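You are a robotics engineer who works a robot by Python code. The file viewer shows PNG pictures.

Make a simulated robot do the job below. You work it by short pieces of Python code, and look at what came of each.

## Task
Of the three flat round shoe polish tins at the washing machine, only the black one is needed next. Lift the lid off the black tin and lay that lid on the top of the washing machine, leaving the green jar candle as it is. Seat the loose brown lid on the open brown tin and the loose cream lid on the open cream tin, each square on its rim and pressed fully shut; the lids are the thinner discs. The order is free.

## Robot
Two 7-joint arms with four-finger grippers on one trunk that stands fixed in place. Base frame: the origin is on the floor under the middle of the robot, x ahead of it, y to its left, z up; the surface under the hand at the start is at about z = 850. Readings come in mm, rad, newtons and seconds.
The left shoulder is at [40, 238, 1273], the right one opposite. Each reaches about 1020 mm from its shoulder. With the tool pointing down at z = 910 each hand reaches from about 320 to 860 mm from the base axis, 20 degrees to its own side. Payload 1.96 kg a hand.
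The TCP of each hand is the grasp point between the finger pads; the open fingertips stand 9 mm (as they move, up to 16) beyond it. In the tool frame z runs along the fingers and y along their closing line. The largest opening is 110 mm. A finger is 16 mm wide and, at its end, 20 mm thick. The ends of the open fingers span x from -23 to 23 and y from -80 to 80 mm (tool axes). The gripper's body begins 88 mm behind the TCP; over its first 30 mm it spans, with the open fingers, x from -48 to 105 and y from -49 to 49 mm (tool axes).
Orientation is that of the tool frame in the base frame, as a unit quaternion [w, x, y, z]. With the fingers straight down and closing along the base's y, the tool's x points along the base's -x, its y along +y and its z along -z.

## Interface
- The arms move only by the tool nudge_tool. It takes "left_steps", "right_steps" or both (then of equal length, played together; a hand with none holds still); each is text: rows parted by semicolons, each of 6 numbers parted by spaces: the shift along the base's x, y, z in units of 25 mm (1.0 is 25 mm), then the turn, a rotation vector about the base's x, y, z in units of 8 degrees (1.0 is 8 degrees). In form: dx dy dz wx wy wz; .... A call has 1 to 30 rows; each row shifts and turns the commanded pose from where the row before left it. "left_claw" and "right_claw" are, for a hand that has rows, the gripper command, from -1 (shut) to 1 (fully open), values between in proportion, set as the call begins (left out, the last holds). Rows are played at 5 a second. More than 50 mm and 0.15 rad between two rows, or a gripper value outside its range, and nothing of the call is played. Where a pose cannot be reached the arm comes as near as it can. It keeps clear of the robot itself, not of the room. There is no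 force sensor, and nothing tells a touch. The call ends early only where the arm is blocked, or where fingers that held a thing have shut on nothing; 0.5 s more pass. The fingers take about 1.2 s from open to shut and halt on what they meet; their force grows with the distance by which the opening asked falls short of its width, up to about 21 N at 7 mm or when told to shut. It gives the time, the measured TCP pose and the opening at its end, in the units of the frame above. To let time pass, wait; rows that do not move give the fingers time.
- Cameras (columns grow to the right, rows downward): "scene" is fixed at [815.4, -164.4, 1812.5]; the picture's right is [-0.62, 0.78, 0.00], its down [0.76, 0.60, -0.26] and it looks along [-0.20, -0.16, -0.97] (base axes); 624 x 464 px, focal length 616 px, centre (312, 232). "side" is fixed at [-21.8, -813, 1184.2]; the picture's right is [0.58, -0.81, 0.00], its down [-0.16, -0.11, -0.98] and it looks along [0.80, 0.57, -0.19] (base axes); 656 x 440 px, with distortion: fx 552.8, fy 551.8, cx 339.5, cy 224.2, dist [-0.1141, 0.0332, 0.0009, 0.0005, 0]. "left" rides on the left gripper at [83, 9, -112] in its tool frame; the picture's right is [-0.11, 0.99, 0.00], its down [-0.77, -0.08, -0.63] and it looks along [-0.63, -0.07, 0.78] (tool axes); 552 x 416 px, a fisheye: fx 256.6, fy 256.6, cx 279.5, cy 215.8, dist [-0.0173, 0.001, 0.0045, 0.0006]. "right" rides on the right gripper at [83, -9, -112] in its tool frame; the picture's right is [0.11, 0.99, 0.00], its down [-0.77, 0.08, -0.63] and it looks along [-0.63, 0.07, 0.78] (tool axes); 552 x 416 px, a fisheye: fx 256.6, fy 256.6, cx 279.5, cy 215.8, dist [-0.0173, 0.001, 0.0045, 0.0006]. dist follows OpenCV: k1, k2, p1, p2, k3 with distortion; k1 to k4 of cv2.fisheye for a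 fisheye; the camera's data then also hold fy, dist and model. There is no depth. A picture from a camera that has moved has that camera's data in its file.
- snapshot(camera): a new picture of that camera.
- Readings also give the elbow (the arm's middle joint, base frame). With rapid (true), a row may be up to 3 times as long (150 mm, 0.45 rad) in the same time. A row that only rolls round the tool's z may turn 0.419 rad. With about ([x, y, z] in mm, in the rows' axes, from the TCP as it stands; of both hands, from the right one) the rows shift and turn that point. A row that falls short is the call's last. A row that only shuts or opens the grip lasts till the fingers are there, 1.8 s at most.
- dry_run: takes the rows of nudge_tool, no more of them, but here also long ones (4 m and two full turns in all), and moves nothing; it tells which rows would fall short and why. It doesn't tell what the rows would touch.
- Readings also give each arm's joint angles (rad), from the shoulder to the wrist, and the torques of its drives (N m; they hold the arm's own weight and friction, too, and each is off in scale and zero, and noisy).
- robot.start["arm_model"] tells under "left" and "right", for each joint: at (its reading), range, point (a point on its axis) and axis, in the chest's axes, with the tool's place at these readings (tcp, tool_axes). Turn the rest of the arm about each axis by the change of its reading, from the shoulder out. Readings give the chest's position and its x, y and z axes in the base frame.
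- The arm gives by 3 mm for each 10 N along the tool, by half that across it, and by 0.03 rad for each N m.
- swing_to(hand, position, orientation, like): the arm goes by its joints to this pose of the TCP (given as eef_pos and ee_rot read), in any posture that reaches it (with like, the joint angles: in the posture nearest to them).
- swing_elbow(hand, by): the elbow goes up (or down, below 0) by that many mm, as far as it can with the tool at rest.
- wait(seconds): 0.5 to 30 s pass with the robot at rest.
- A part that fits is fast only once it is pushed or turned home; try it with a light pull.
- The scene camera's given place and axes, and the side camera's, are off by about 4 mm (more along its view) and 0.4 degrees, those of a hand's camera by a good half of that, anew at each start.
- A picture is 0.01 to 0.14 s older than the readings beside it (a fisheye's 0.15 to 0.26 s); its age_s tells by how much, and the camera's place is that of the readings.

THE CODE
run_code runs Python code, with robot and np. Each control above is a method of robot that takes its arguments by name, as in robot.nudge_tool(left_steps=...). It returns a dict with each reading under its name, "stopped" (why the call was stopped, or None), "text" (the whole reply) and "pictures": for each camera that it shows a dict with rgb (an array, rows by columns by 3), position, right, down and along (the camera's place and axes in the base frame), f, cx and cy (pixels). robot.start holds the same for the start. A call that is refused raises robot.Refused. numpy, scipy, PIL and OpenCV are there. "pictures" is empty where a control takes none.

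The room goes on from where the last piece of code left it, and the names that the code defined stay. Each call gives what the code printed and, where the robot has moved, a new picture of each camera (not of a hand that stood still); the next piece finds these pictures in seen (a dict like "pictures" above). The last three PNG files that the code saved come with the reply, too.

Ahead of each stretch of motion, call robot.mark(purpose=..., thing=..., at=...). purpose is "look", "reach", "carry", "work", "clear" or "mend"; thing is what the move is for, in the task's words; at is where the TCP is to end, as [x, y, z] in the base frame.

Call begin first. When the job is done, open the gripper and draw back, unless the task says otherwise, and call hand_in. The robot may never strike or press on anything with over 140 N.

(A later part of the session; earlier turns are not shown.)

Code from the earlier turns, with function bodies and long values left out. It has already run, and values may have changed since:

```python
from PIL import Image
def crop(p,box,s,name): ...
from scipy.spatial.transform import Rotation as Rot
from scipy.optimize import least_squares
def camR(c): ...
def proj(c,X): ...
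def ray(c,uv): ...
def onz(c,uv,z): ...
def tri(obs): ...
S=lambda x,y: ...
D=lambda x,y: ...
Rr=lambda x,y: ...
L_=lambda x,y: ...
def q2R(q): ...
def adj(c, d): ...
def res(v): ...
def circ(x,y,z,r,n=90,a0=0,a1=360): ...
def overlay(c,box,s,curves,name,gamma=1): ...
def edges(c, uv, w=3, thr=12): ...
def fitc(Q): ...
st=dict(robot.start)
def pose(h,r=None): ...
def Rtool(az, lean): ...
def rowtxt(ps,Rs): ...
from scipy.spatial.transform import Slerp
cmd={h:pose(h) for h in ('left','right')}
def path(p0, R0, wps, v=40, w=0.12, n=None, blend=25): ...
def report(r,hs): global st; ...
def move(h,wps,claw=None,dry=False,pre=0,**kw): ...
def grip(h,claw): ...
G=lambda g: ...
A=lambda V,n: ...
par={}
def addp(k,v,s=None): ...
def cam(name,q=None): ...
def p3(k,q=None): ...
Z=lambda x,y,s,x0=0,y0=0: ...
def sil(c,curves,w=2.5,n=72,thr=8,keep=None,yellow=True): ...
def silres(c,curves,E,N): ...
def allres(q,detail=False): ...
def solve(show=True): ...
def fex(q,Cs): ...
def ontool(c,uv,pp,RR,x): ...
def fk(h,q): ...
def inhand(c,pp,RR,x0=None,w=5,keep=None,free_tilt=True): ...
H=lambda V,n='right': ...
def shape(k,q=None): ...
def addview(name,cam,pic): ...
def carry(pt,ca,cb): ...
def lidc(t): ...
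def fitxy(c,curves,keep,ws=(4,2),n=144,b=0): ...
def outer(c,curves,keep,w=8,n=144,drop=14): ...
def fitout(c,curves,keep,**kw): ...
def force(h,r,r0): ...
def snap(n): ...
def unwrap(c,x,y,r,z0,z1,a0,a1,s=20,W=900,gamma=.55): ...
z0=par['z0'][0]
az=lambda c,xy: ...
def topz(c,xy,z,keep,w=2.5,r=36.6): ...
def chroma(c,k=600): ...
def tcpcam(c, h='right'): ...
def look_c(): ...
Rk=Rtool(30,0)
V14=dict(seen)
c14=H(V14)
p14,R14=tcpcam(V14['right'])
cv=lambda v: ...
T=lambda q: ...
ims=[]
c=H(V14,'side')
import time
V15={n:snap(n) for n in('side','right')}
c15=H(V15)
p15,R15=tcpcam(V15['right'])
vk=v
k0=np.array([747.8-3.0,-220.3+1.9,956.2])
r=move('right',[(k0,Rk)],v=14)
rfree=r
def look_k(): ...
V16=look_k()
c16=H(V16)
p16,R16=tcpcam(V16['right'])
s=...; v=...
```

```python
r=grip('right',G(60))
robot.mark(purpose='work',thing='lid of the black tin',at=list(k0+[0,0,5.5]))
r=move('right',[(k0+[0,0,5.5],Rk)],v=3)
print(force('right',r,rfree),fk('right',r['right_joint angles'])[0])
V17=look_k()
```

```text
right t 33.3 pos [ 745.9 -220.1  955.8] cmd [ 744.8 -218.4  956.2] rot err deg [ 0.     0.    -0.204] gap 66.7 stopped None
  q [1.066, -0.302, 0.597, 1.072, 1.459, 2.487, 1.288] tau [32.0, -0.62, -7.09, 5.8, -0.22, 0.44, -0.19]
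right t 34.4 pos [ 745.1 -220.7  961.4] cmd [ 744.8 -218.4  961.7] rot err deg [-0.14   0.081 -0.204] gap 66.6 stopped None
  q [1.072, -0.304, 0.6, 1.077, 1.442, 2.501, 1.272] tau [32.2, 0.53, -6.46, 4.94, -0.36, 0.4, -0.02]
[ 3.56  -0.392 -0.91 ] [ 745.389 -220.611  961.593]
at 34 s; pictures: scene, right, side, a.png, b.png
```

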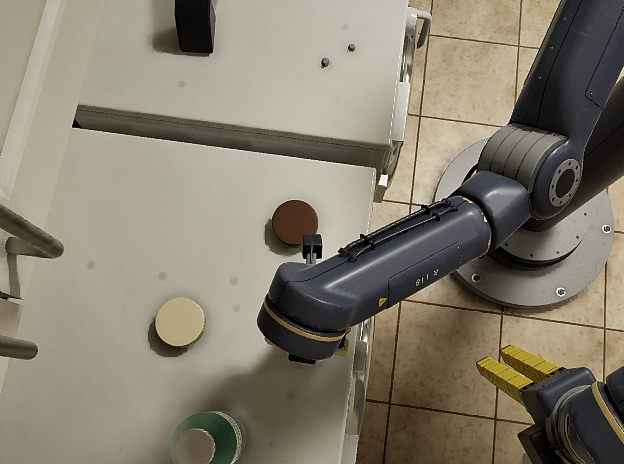

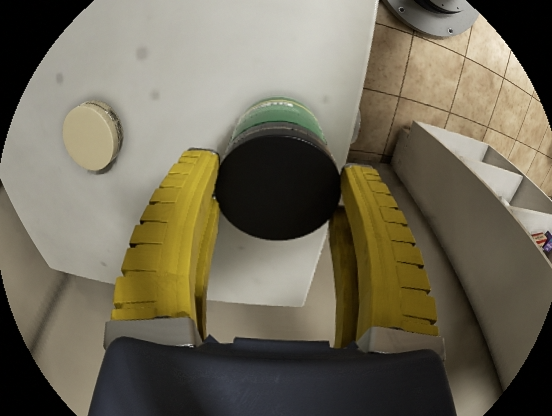

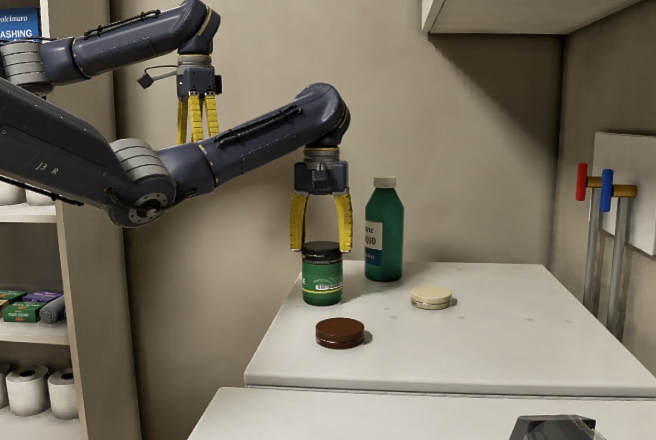

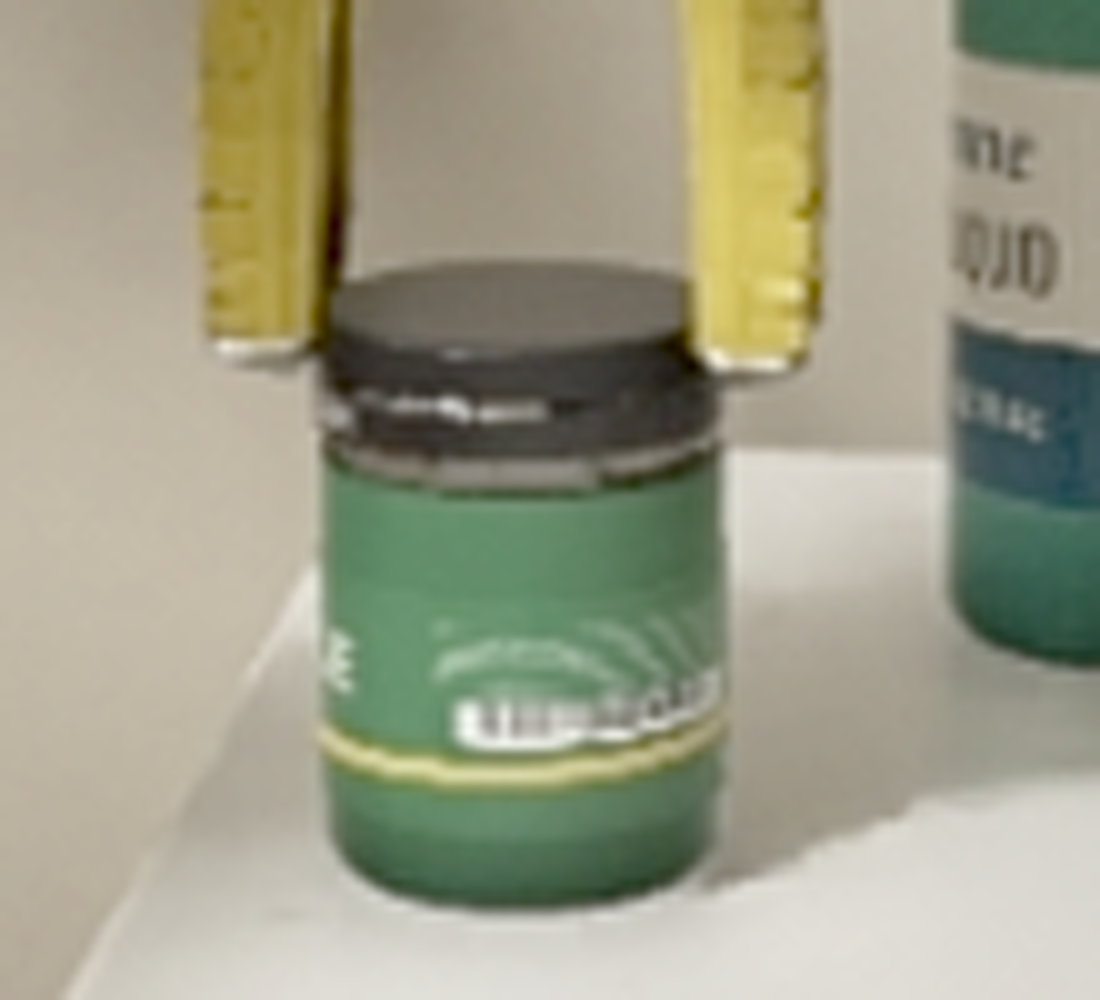

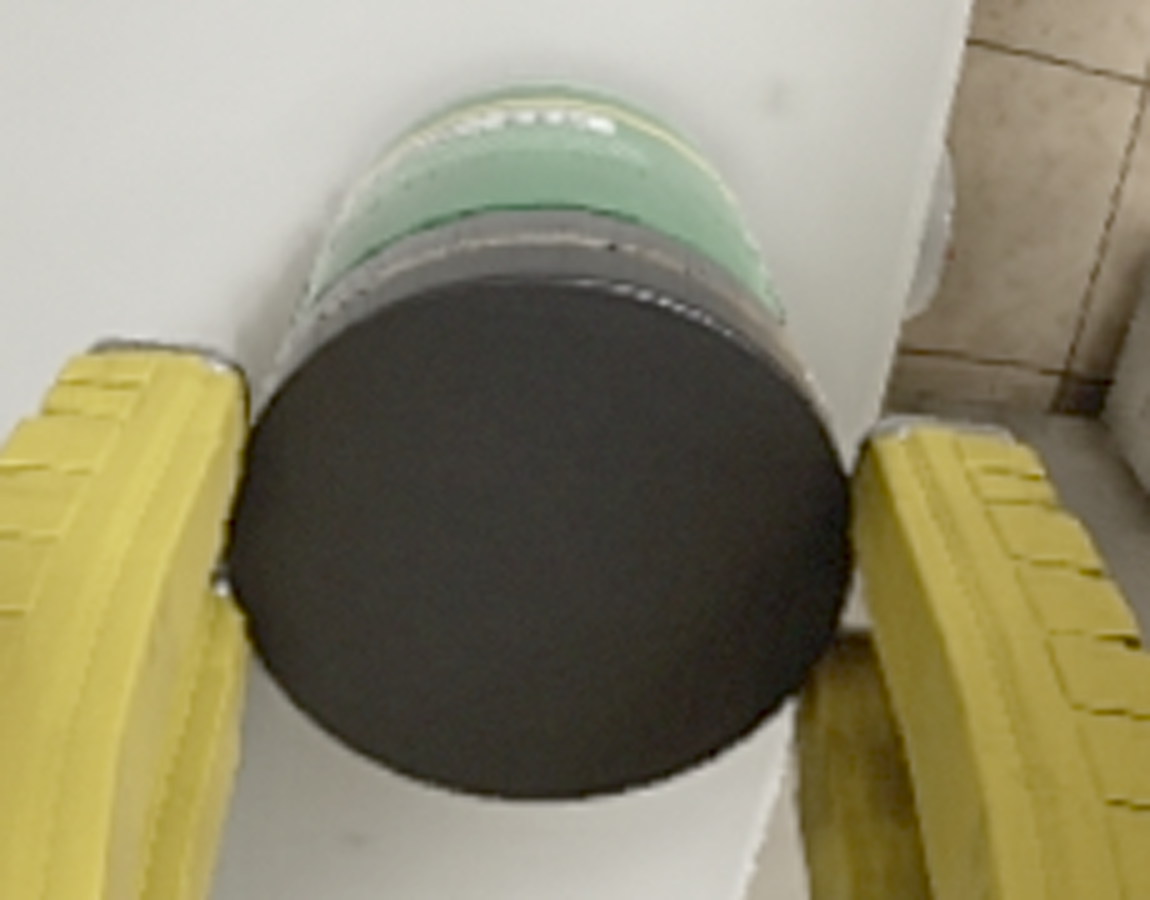

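```python
print('shelf foot',onz(c14,[(414,119),(392,160),(500,143)],0))
print('dial',tri([(cam('scene0'),(362,355)),(cam('left0'),(207,145))]))
print('front edge',onz(c16,[(379,10),(360,100),(345,175)],z0))
K=np.array([747.3,-220.8]); hl=np.array([np.cos(np.radians(-60)),np.sin(np.radians(-60)),0])
print([(q[:2]-K)@hl[:2] for q in onz(c16,[(379,10),(360,100),(345,175)],z0)])
Rl=Rtool(-60,75); gl=np.r_[K,914.3]-11.5*hl; pre=gl-55*hl
print(gl,pre,cmd['left'][0])
sl=Slerp([0,1],Rot.from_matrix(np.array([cmd['left'][1],Rl])))
wpl=[(pre-70*hl+[0,0,45],sl(.85).as_matrix()),(pre,Rl)]
move('left',wpl+[(gl,Rl)],dry=True,w=.125)
```

```text
shelf foot [[546.994 423.111   0.   ]
 [776.927 500.071   0.   ]
 [184.46  984.988   0.   ]]
dial (array([ 704.681, -141.542,  782.194]), [array([ 0.1, -1.3]), array([1. , 0.4])])
front edge [[ 602.717 -224.619  847.721]
 [ 677.057 -183.438  847.721]
 [ 742.852 -141.632  847.721]]
[np.float64(-68.98476851088962), np.float64(-67.47805275479494), np.float64(-70.785649605524)]
[ 741.55  -210.841  914.3  ] [ 714.05  -163.209  914.3  ] [ 682.7   34.7 1129.7]
16 every row is in reach
at 34 s; pictures: scene, side
```

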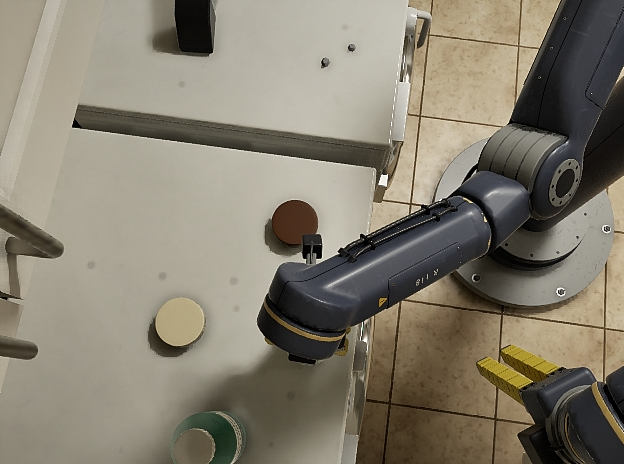

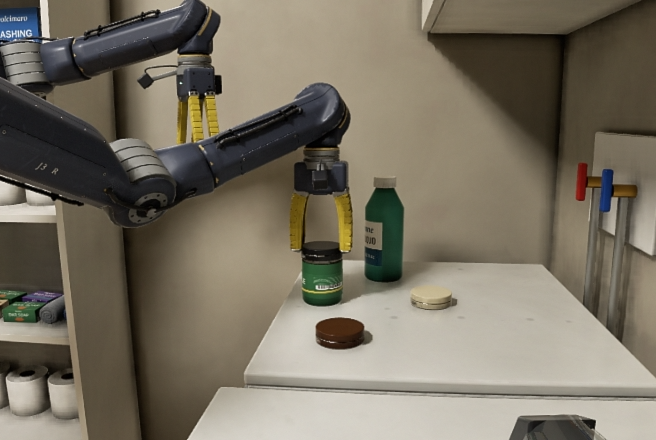

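```python
def move2(wl,wr,lc=None,rc=None,kl={},kr={},dl=0,dr=0,dry=False):
    pl,Rl_=path(*cmd['left'],wl,**kl); pr,Rr_=path(*cmd['right'],wr,**kr)
    pl=[pl[0]]*dl+pl; Rl_=[Rl_[0]]*dl+Rl_; pr=[pr[0]]*dr+pr; Rr_=[Rr_[0]]*dr+Rr_
    n=max(len(pl),len(pr)); pad=lambda a:a+[a[-1]]*(n-len(a))
    a=dict(left_steps=rowtxt(pad(pl),pad(Rl_)),right_steps=rowtxt(pad(pr),pad(Rr_)))
    if dry: print(n-1,robot.dry_run(**a)['text']); return
    if lc is not None: a['left_claw']=lc
    if rc is not None: a['right_claw']=rc
    r=robot.nudge_tool(**a); cmd['left']=(pl[-1],Rl_[-1]); cmd['right']=(pr[-1],Rr_[-1]); report(r,['left','right']); return r
robot.mark(purpose='reach',thing='black tin',at=list(gl))
r=move2(wpl,[(k0+[0,0,-.3],Rk)],lc=G(90),kl=dict(w=.125),kr=dict(v=2))
V18={n:snap(n) for n in('side','right','left')}
overlay(V18['side'],(220,200,380,330),8,[],'a.png',.6)
overlay(V18['left'],(130,40,430,300),4,[],'b.png',.6)
```

```text
left t 37.7 pos [ 714.3 -163.8  914.7] cmd [ 714.05  -163.209  914.3  ] rot err deg [ 0.196 -0.097 -0.031] gap 90.8 stopped None
  q [0.756, 0.129, -0.949, 1.279, 1.307, -0.49, -0.419] tau [25.15, -4.95, 8.96, 9.99, 0.26, 0.88, -0.04]
right t 37.7 pos [ 745.3 -220.4  956.6] cmd [ 744.8 -218.4  955.9] rot err deg [ 0.    -0.    -0.204] gap 67.0 stopped None
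  q [1.065, -0.304, 0.597, 1.077, 1.454, 2.491, 1.285] tau [32.2, 0.59, -6.45, 4.6, -0.32, 0.32, 0.02]
at 38 s; pictures: scene, right, left, side, a.png, b.png
```

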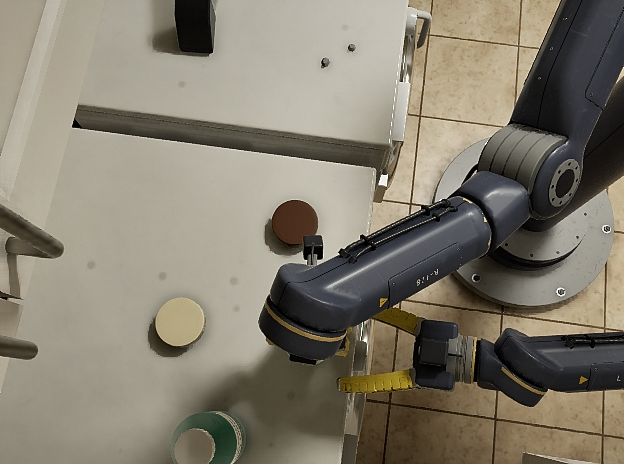

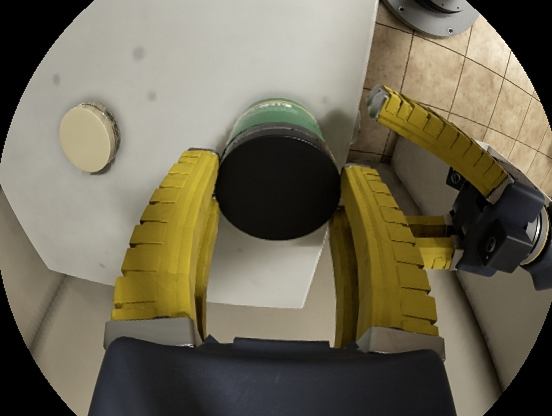

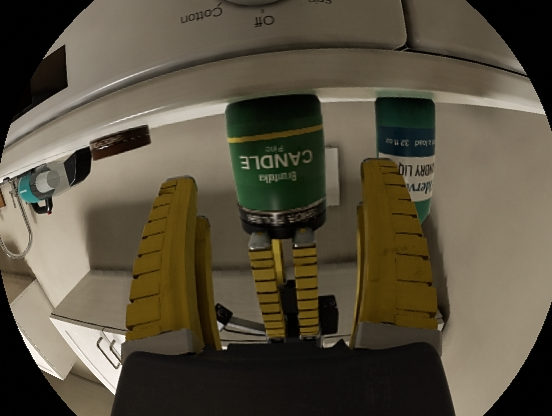

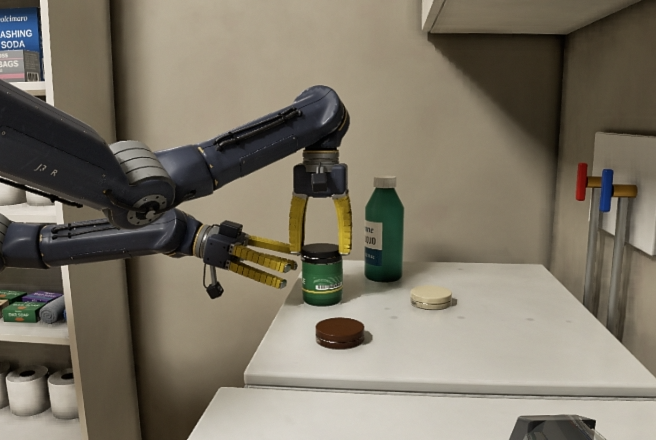

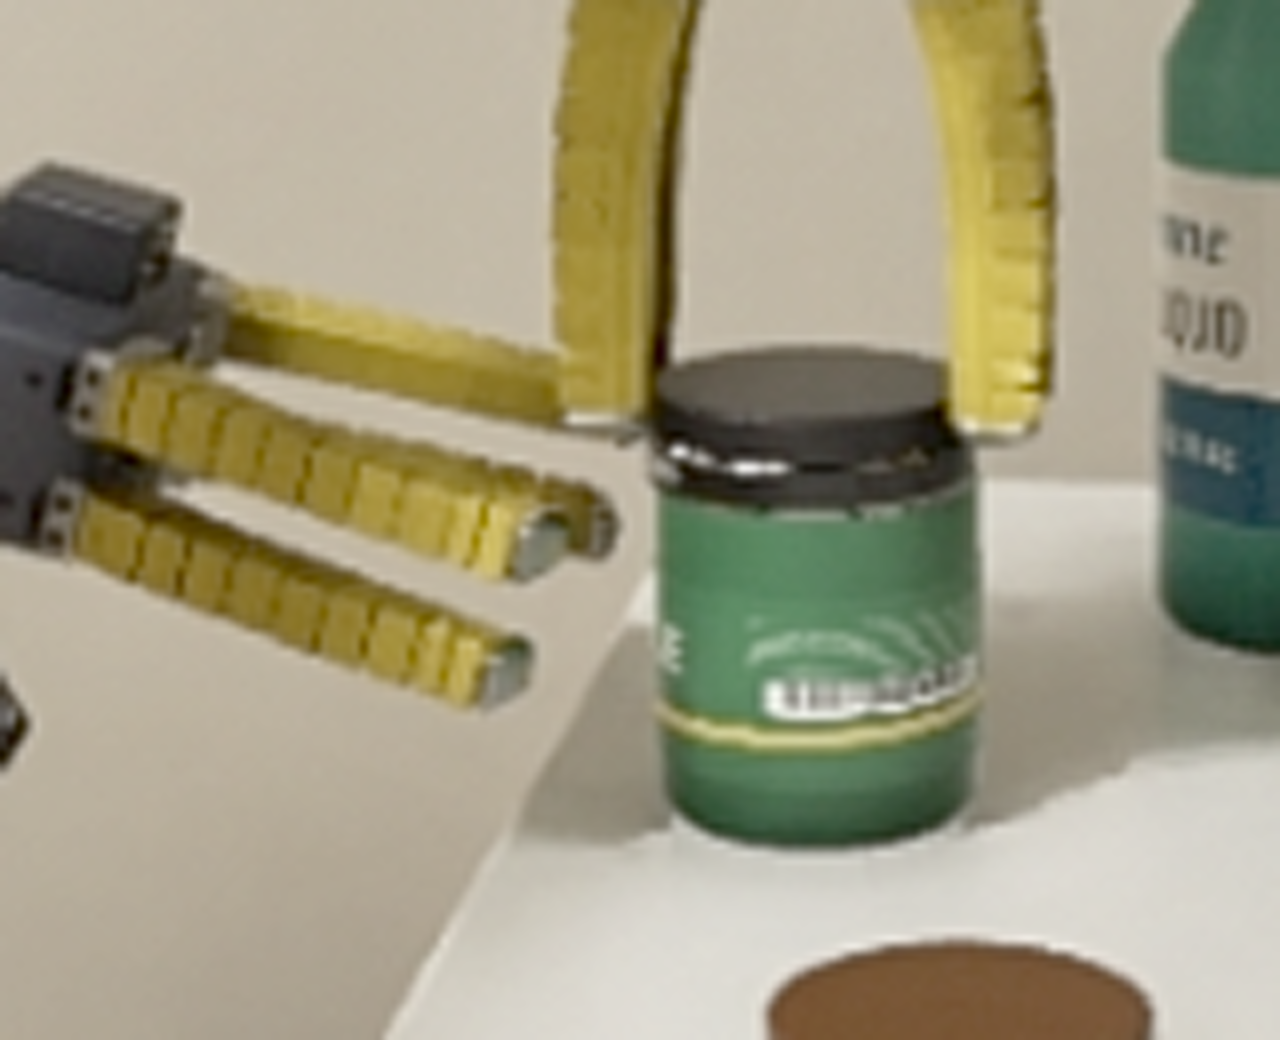

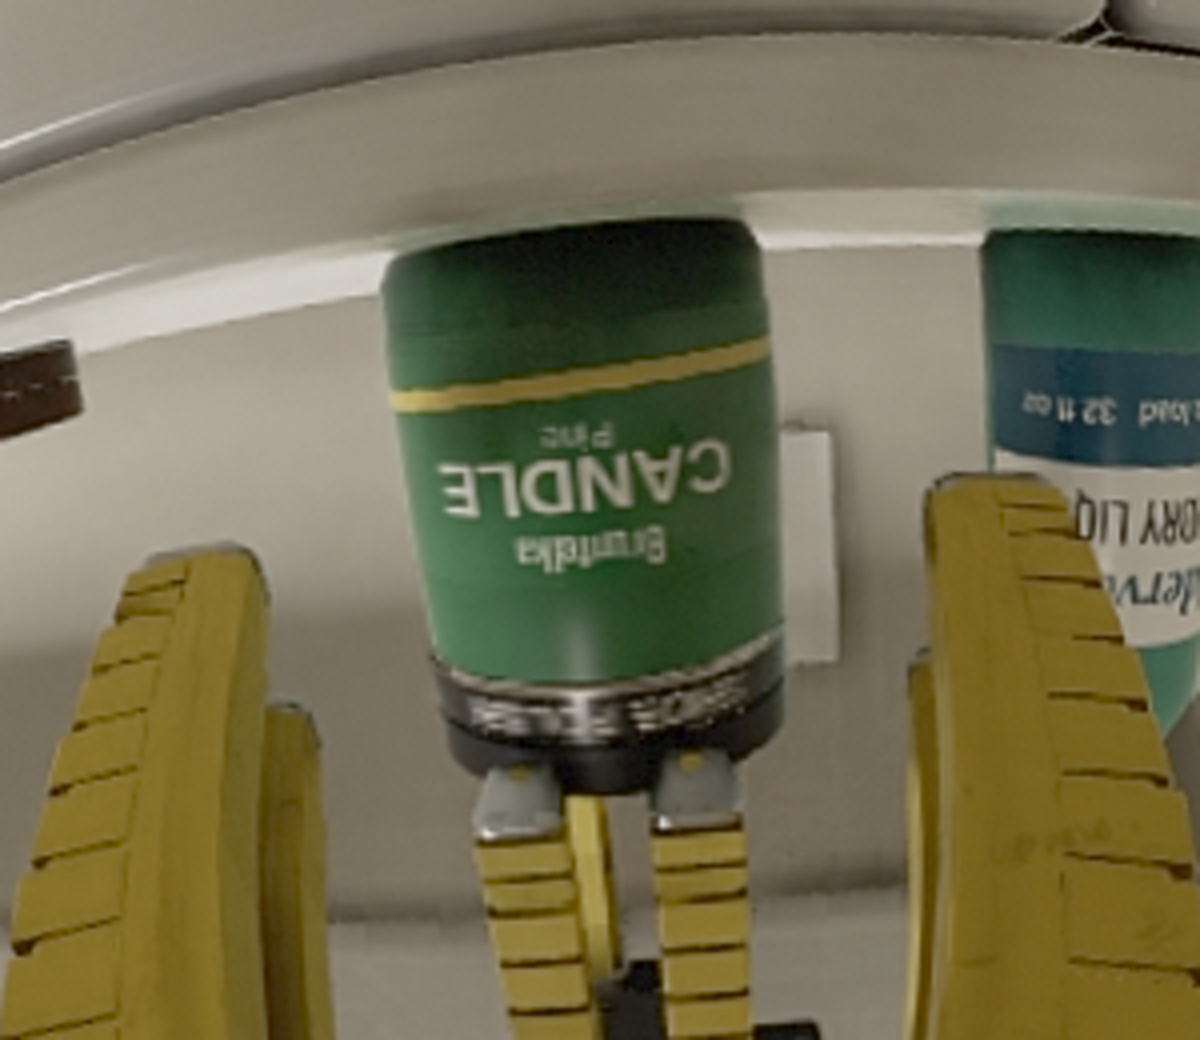

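```python
pl,Rl_m=pose('left'); print(fk('left',st['left_joint angles'])[0],(V18['left']['position']-pl)@Rl_m)
def fing(pp,RR,ys=(46,66),z=(8,)):
    return pp+np.array([[x,s*y,zz] for x in np.r_[np.linspace(-22.4,-8,4),np.linspace(8,22.4,4)] for y in ys for s in(-1,1) for zz in z])@RR.T
kc=[circ(*K,z,36.7,120) for z in (947.2,936.4,925.6)]
overlay(H(V18,'side'),(250,225,360,315),12,kc+[fing(pl,Rl_m)],'a.png',.6)
overlay(H(V18,'left'),(150,85,410,265),6,kc+[fing(pl,Rl_m),circ(*K,z0,36)],'b.png',.6)
overlay(H(V18),(320,60,480,200),8,kc+[fing(pl,Rl_m)],'c.png',.6)
```

```text
[ 715.017 -162.376  913.991] [  83.929    9.781 -111.521]
at 38 s; pictures: a.png, b.png, c.png
```

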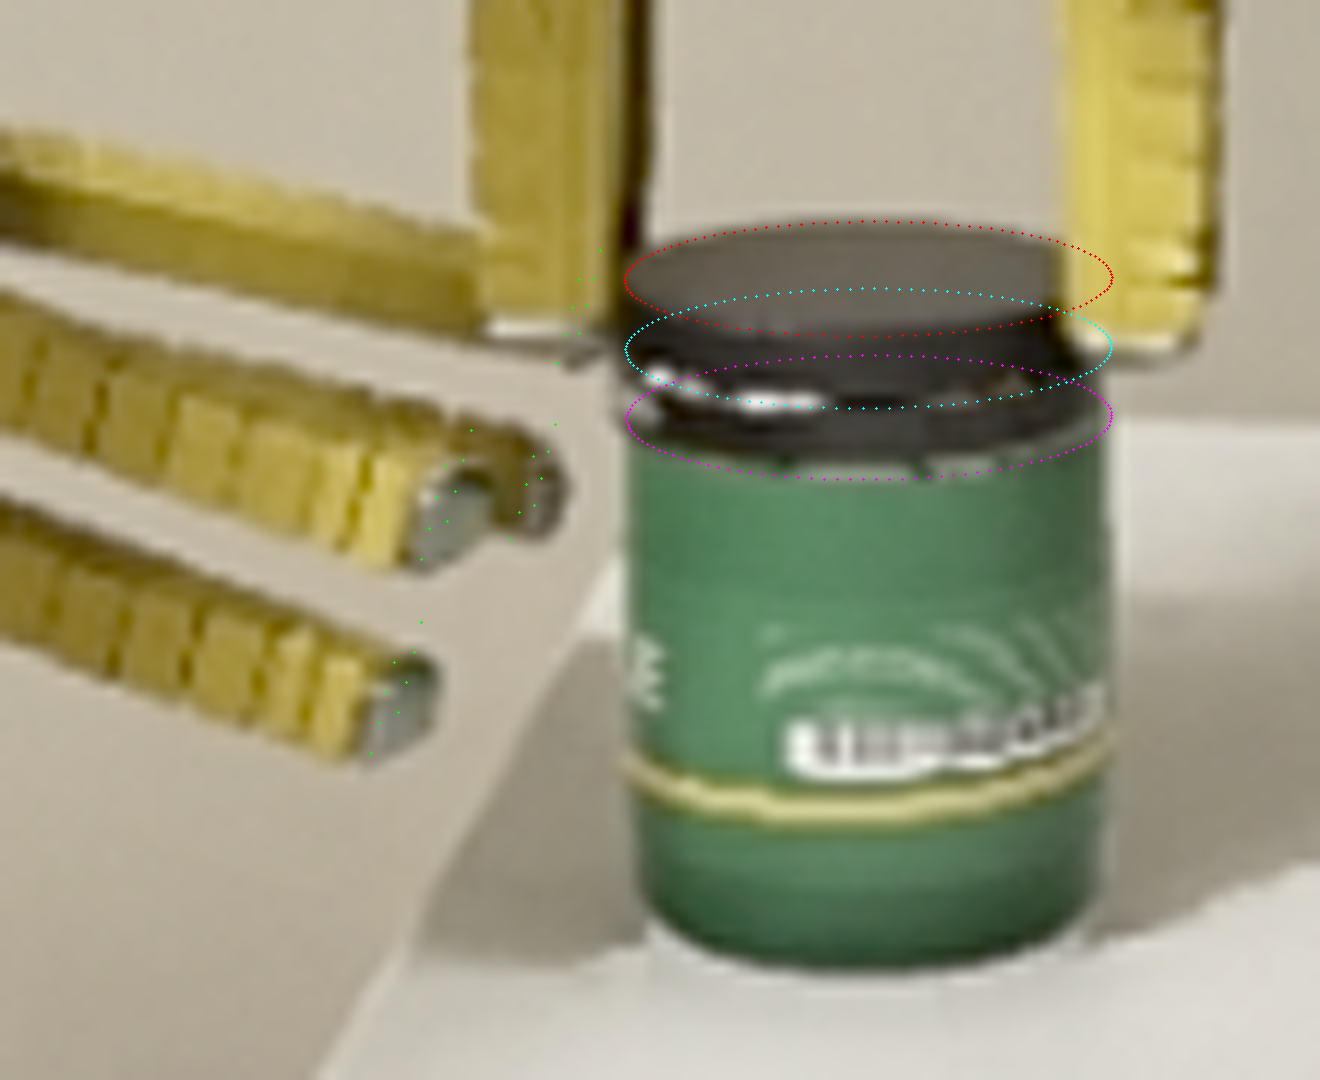

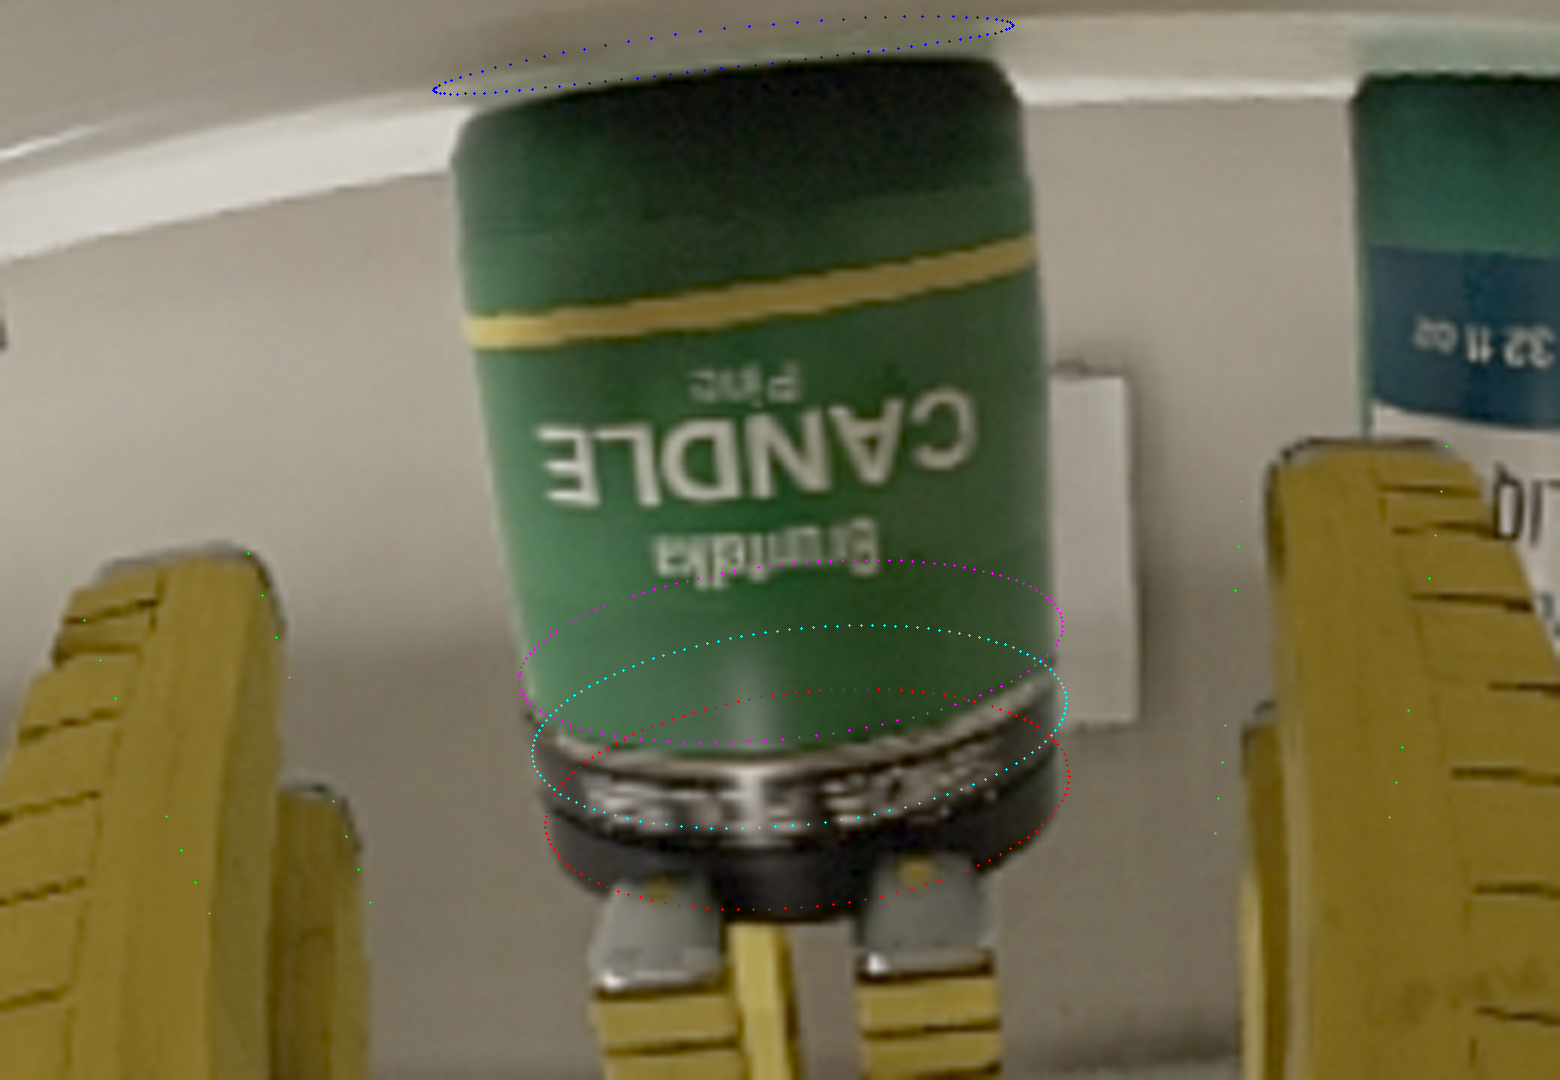

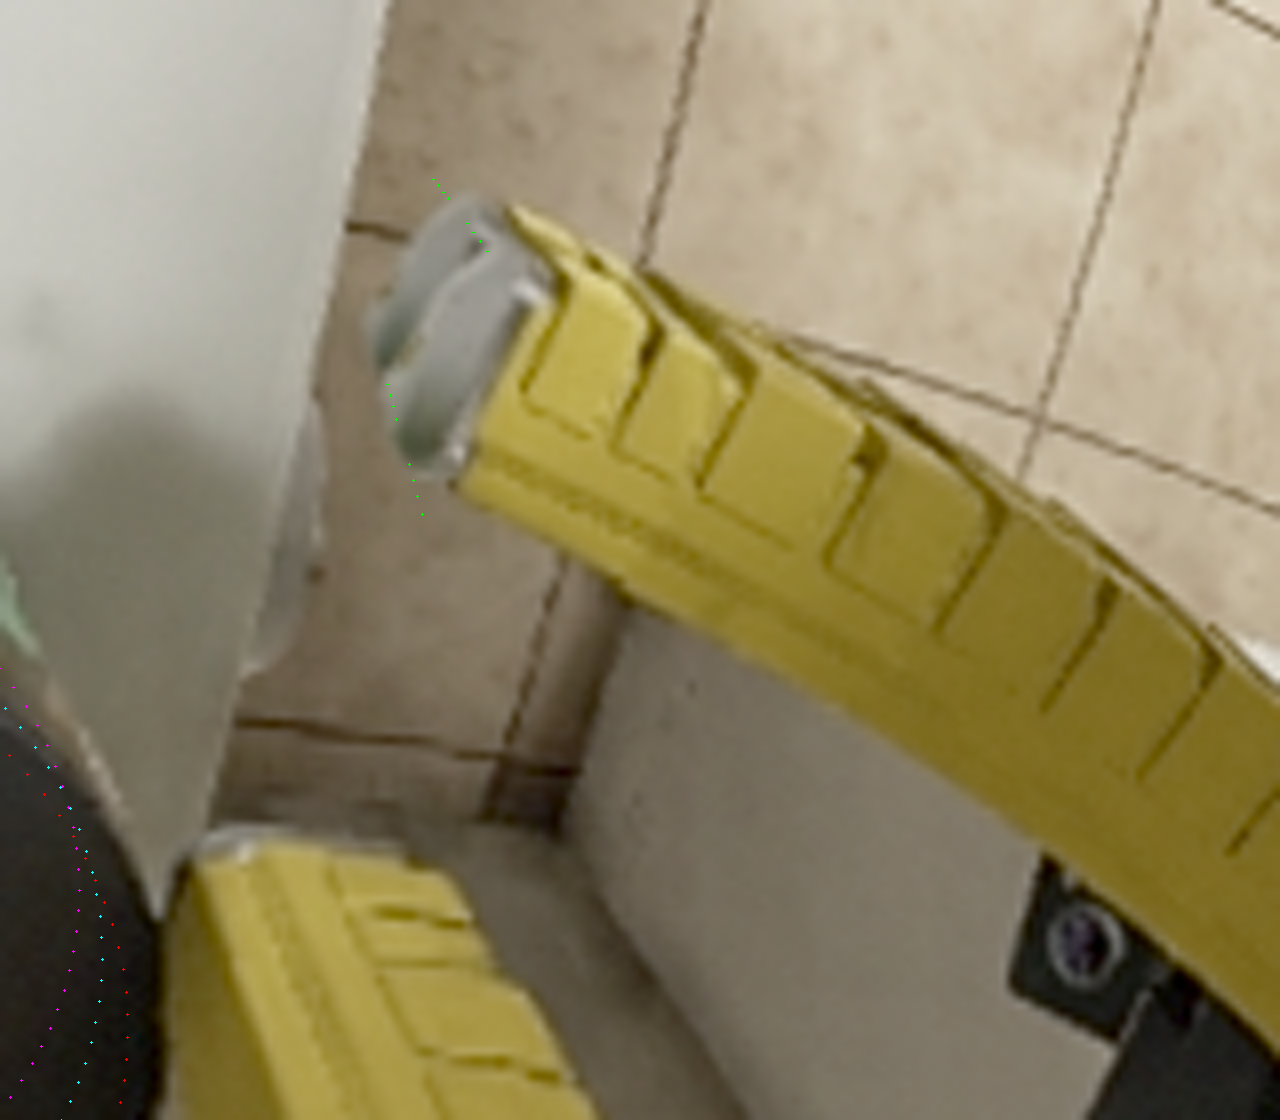

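```python
yl=Rl[:,1]
gl2=gl+1.5*hl+[0,0,1.8]-1.0*yl
robot.mark(purpose='reach',thing='black tin',at=list(gl2))
r=move('left',[(gl2,Rl)],v=20)
def look_2():
    V={n:snap(n) for n in('side','right','left')}
    overlay(V['side'],(260,220,370,315),11,[],'a.png',.55)
    overlay(V['left'],(150,65,410,295),5,[],'b.png',.6)
    overlay(V['right'],(190,50,430,270),5,[],'c.png',.6)
    return V
V19=look_2()
```

```text
left t 39.0 pos [ 742.3 -213.9  914.4] cmd [ 741.434 -212.64   916.1  ] rot err deg [ 0.276  0.042 -0.02 ] gap 90.8 stopped None
  q [0.829, 0.0, -0.967, 1.063, 1.428, -0.449, -0.579] tau [26.09, -7.48, 7.79, 10.55, 0.39, 0.95, -0.3]
at 39 s; pictures: scene, left, side, a.png, b.png, c.png
```

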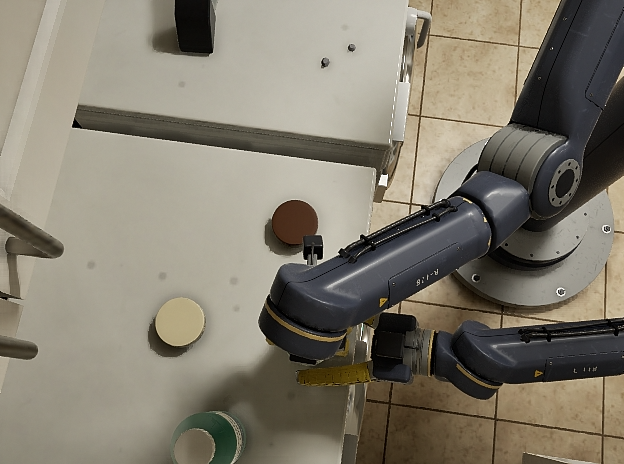

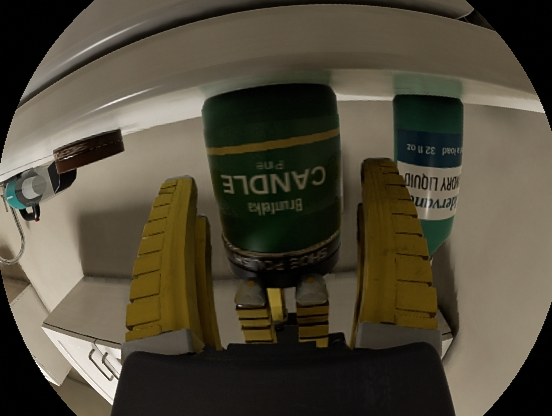

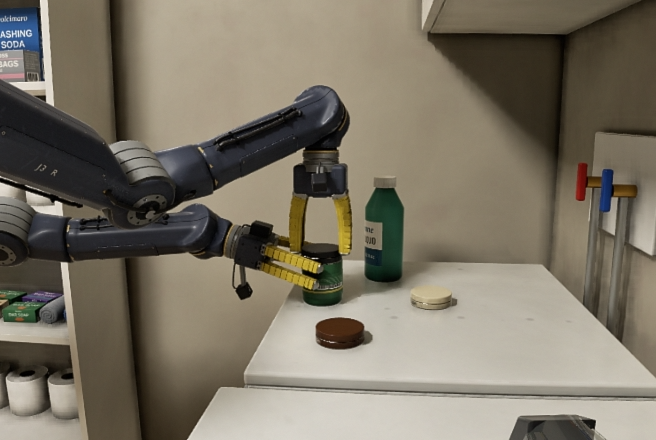

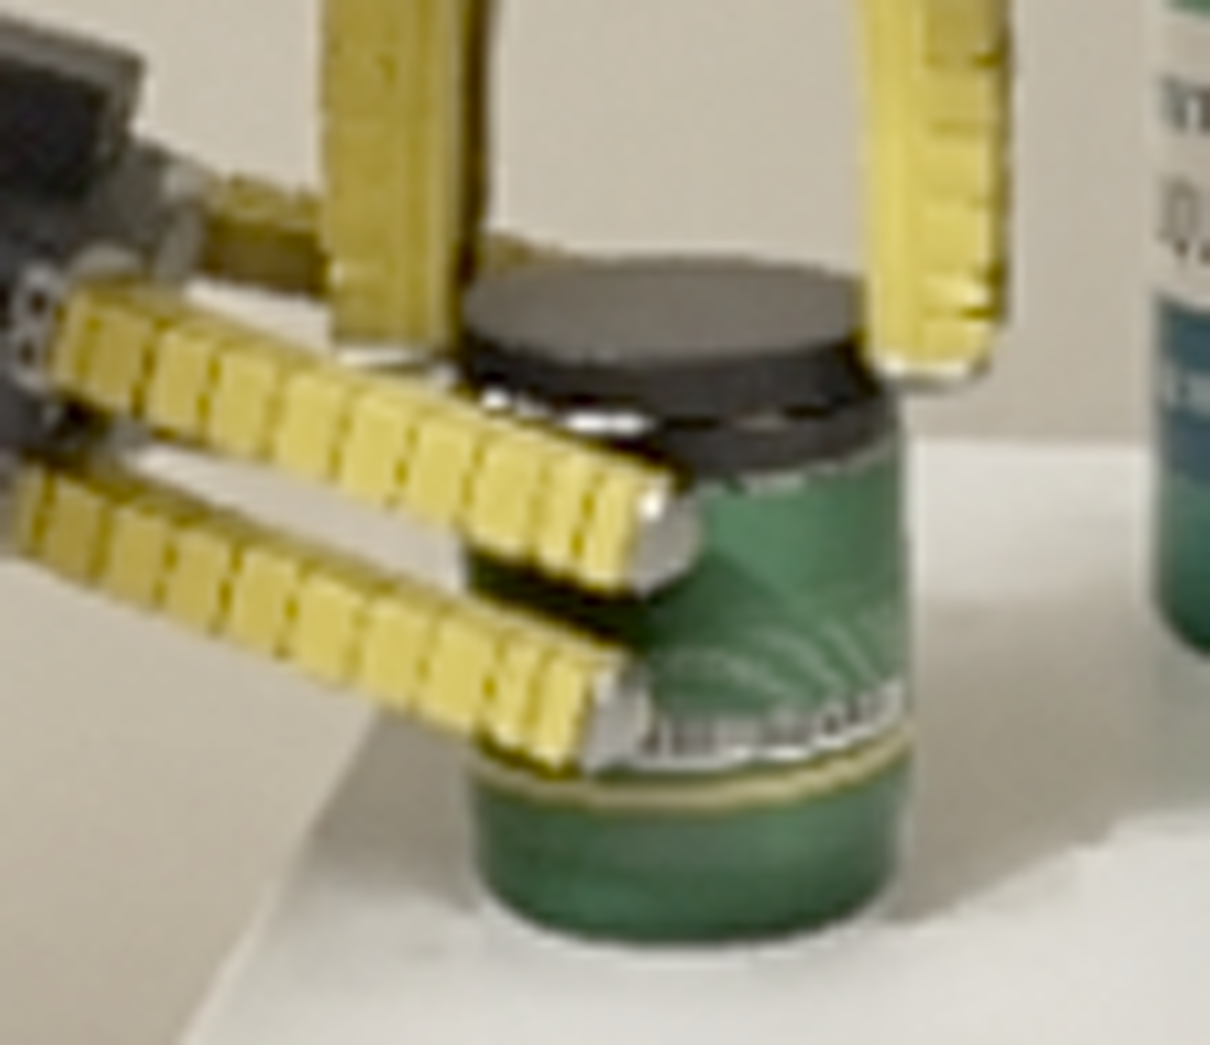

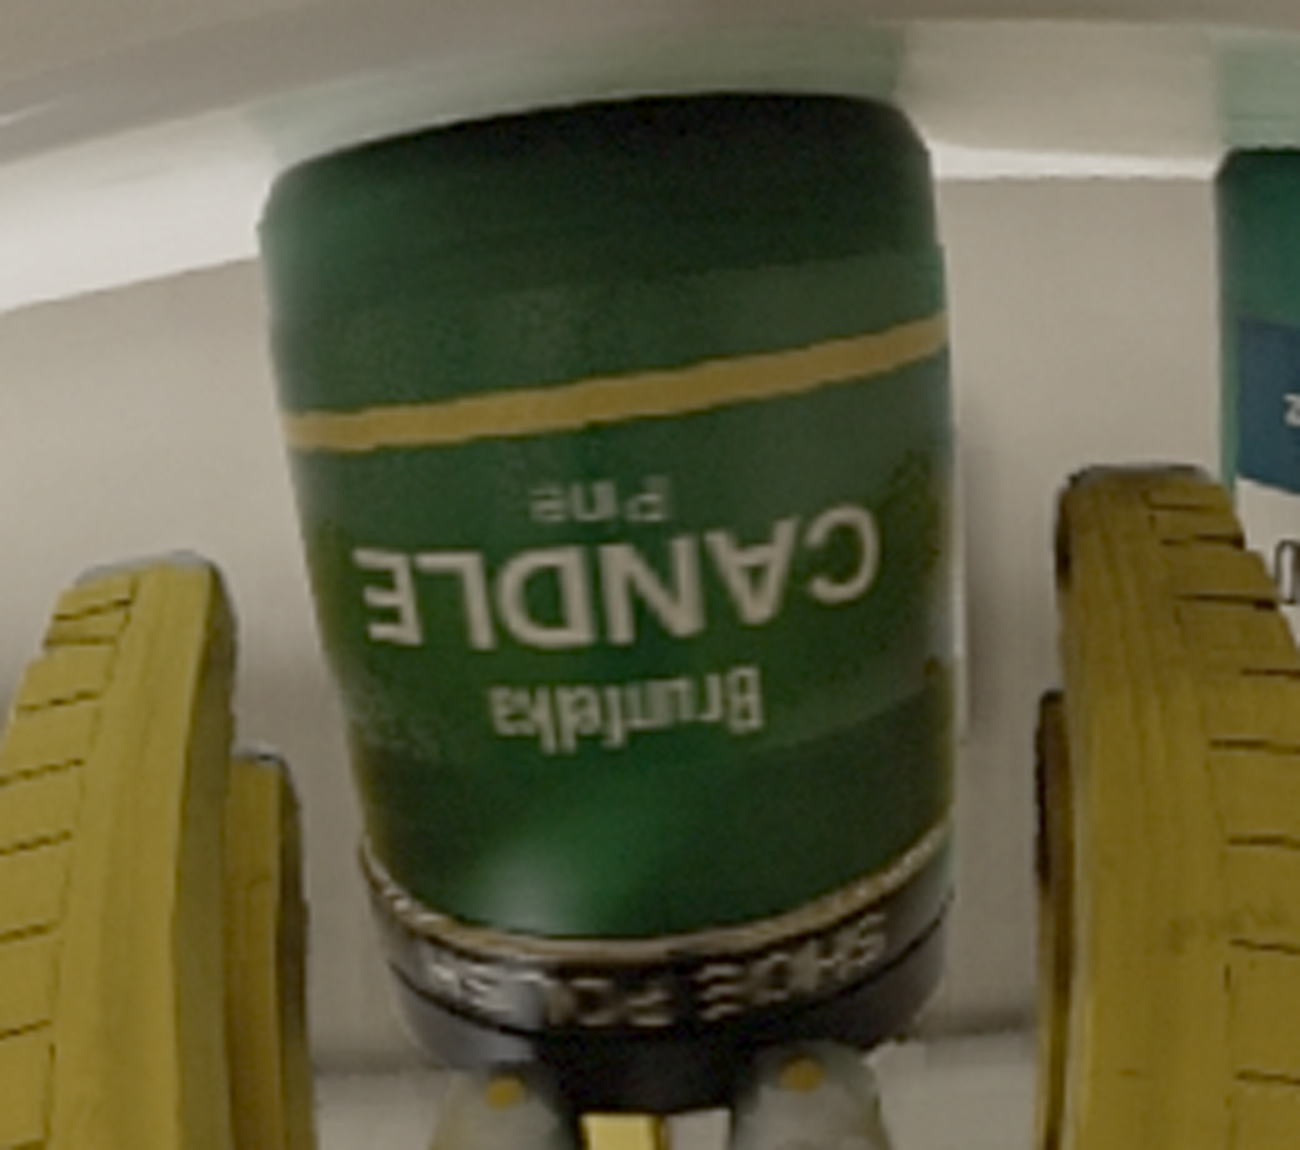

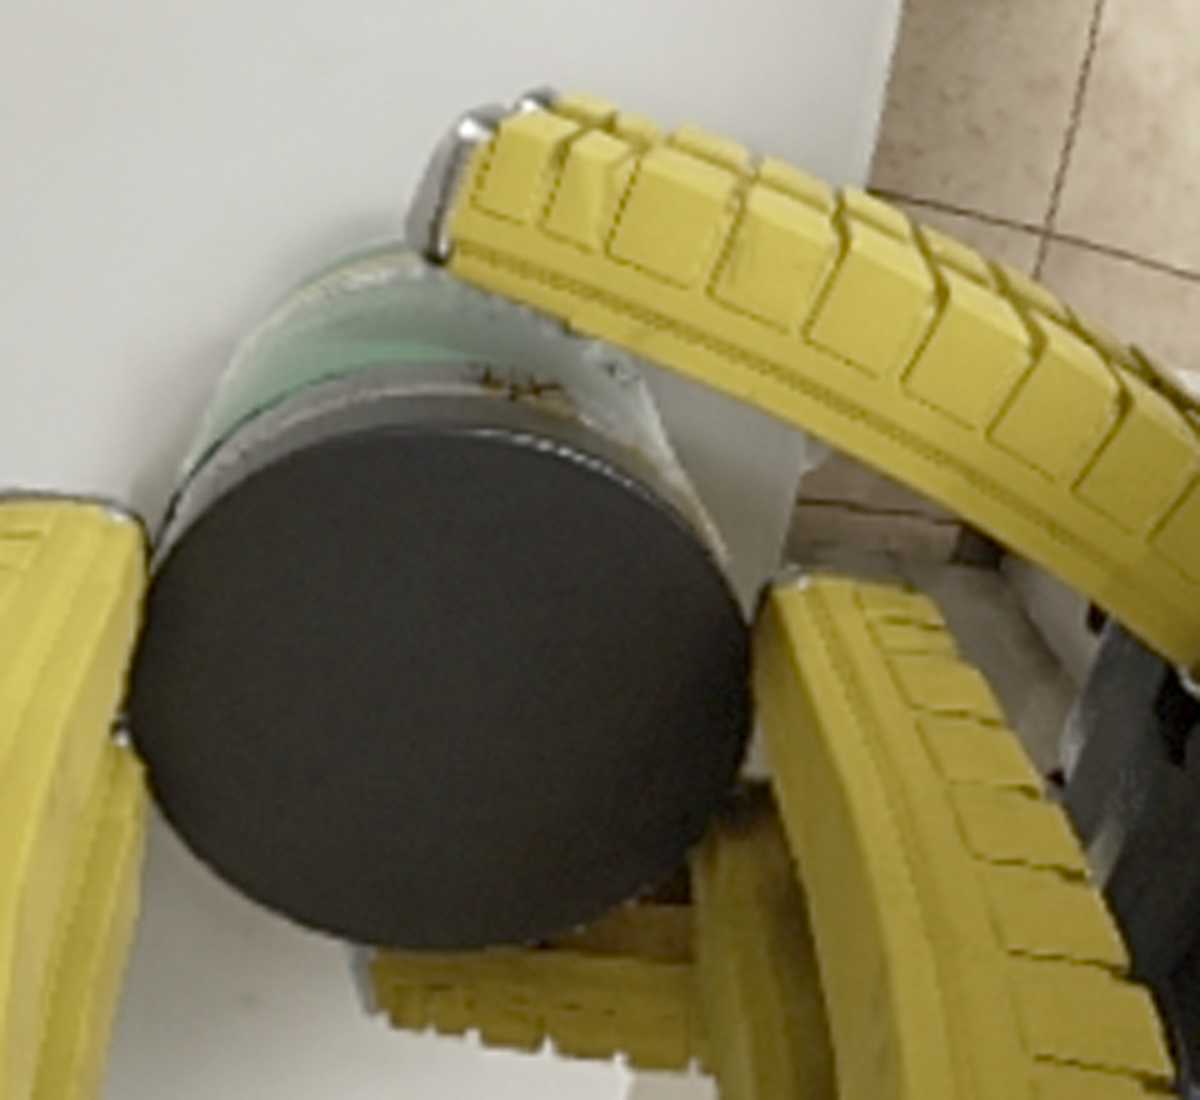

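```python
gl3=gl2+2*hl+[0,0,1.0]-1.2*yl
robot.mark(purpose='reach',thing='black tin',at=list(gl3))
r=move('left',[(gl3,Rl)],n=1,claw=G(58))
r=grip('left',G(58))
report(r,['right']); rhold=r
V20=look_2()
```

```text
left t 39.8 pos [ 742.8 -215.6  917.8] cmd [ 741.395 -214.972  917.1  ] rot err deg [ 0.355 -0.003  0.04 ] gap 72.8 stopped None
  q [0.833, -0.005, -0.967, 1.061, 1.419, -0.447, -0.571] tau [26.45, -8.51, 7.81, 10.8, 0.6, 0.53, -0.09]
left t 40.1 pos [ 742.8 -215.6  917.8] cmd [ 741.395 -214.972  917.1  ] rot err deg [0.389 0.057 0.086] gap 73.2 stopped None
  q [0.833, -0.005, -0.967, 1.061, 1.417, -0.449, -0.567] tau [26.33, -8.52, 6.81, 11.28, 0.34, 0.66, -0.08]
right t 40.1 pos [ 745.  -220.4  956.7] cmd [ 744.8 -218.4  955.9] rot err deg [-0.03   0.111 -0.204] gap 67.0 stopped None
  q [1.065, -0.305, 0.599, 1.077, 1.452, 2.492, 1.281] tau [31.56, 0.36, -6.75, 5.26, -0.17, 0.35, -0.05]
at 40 s; pictures: scene, left, side, a.png, b.png, c.png
```

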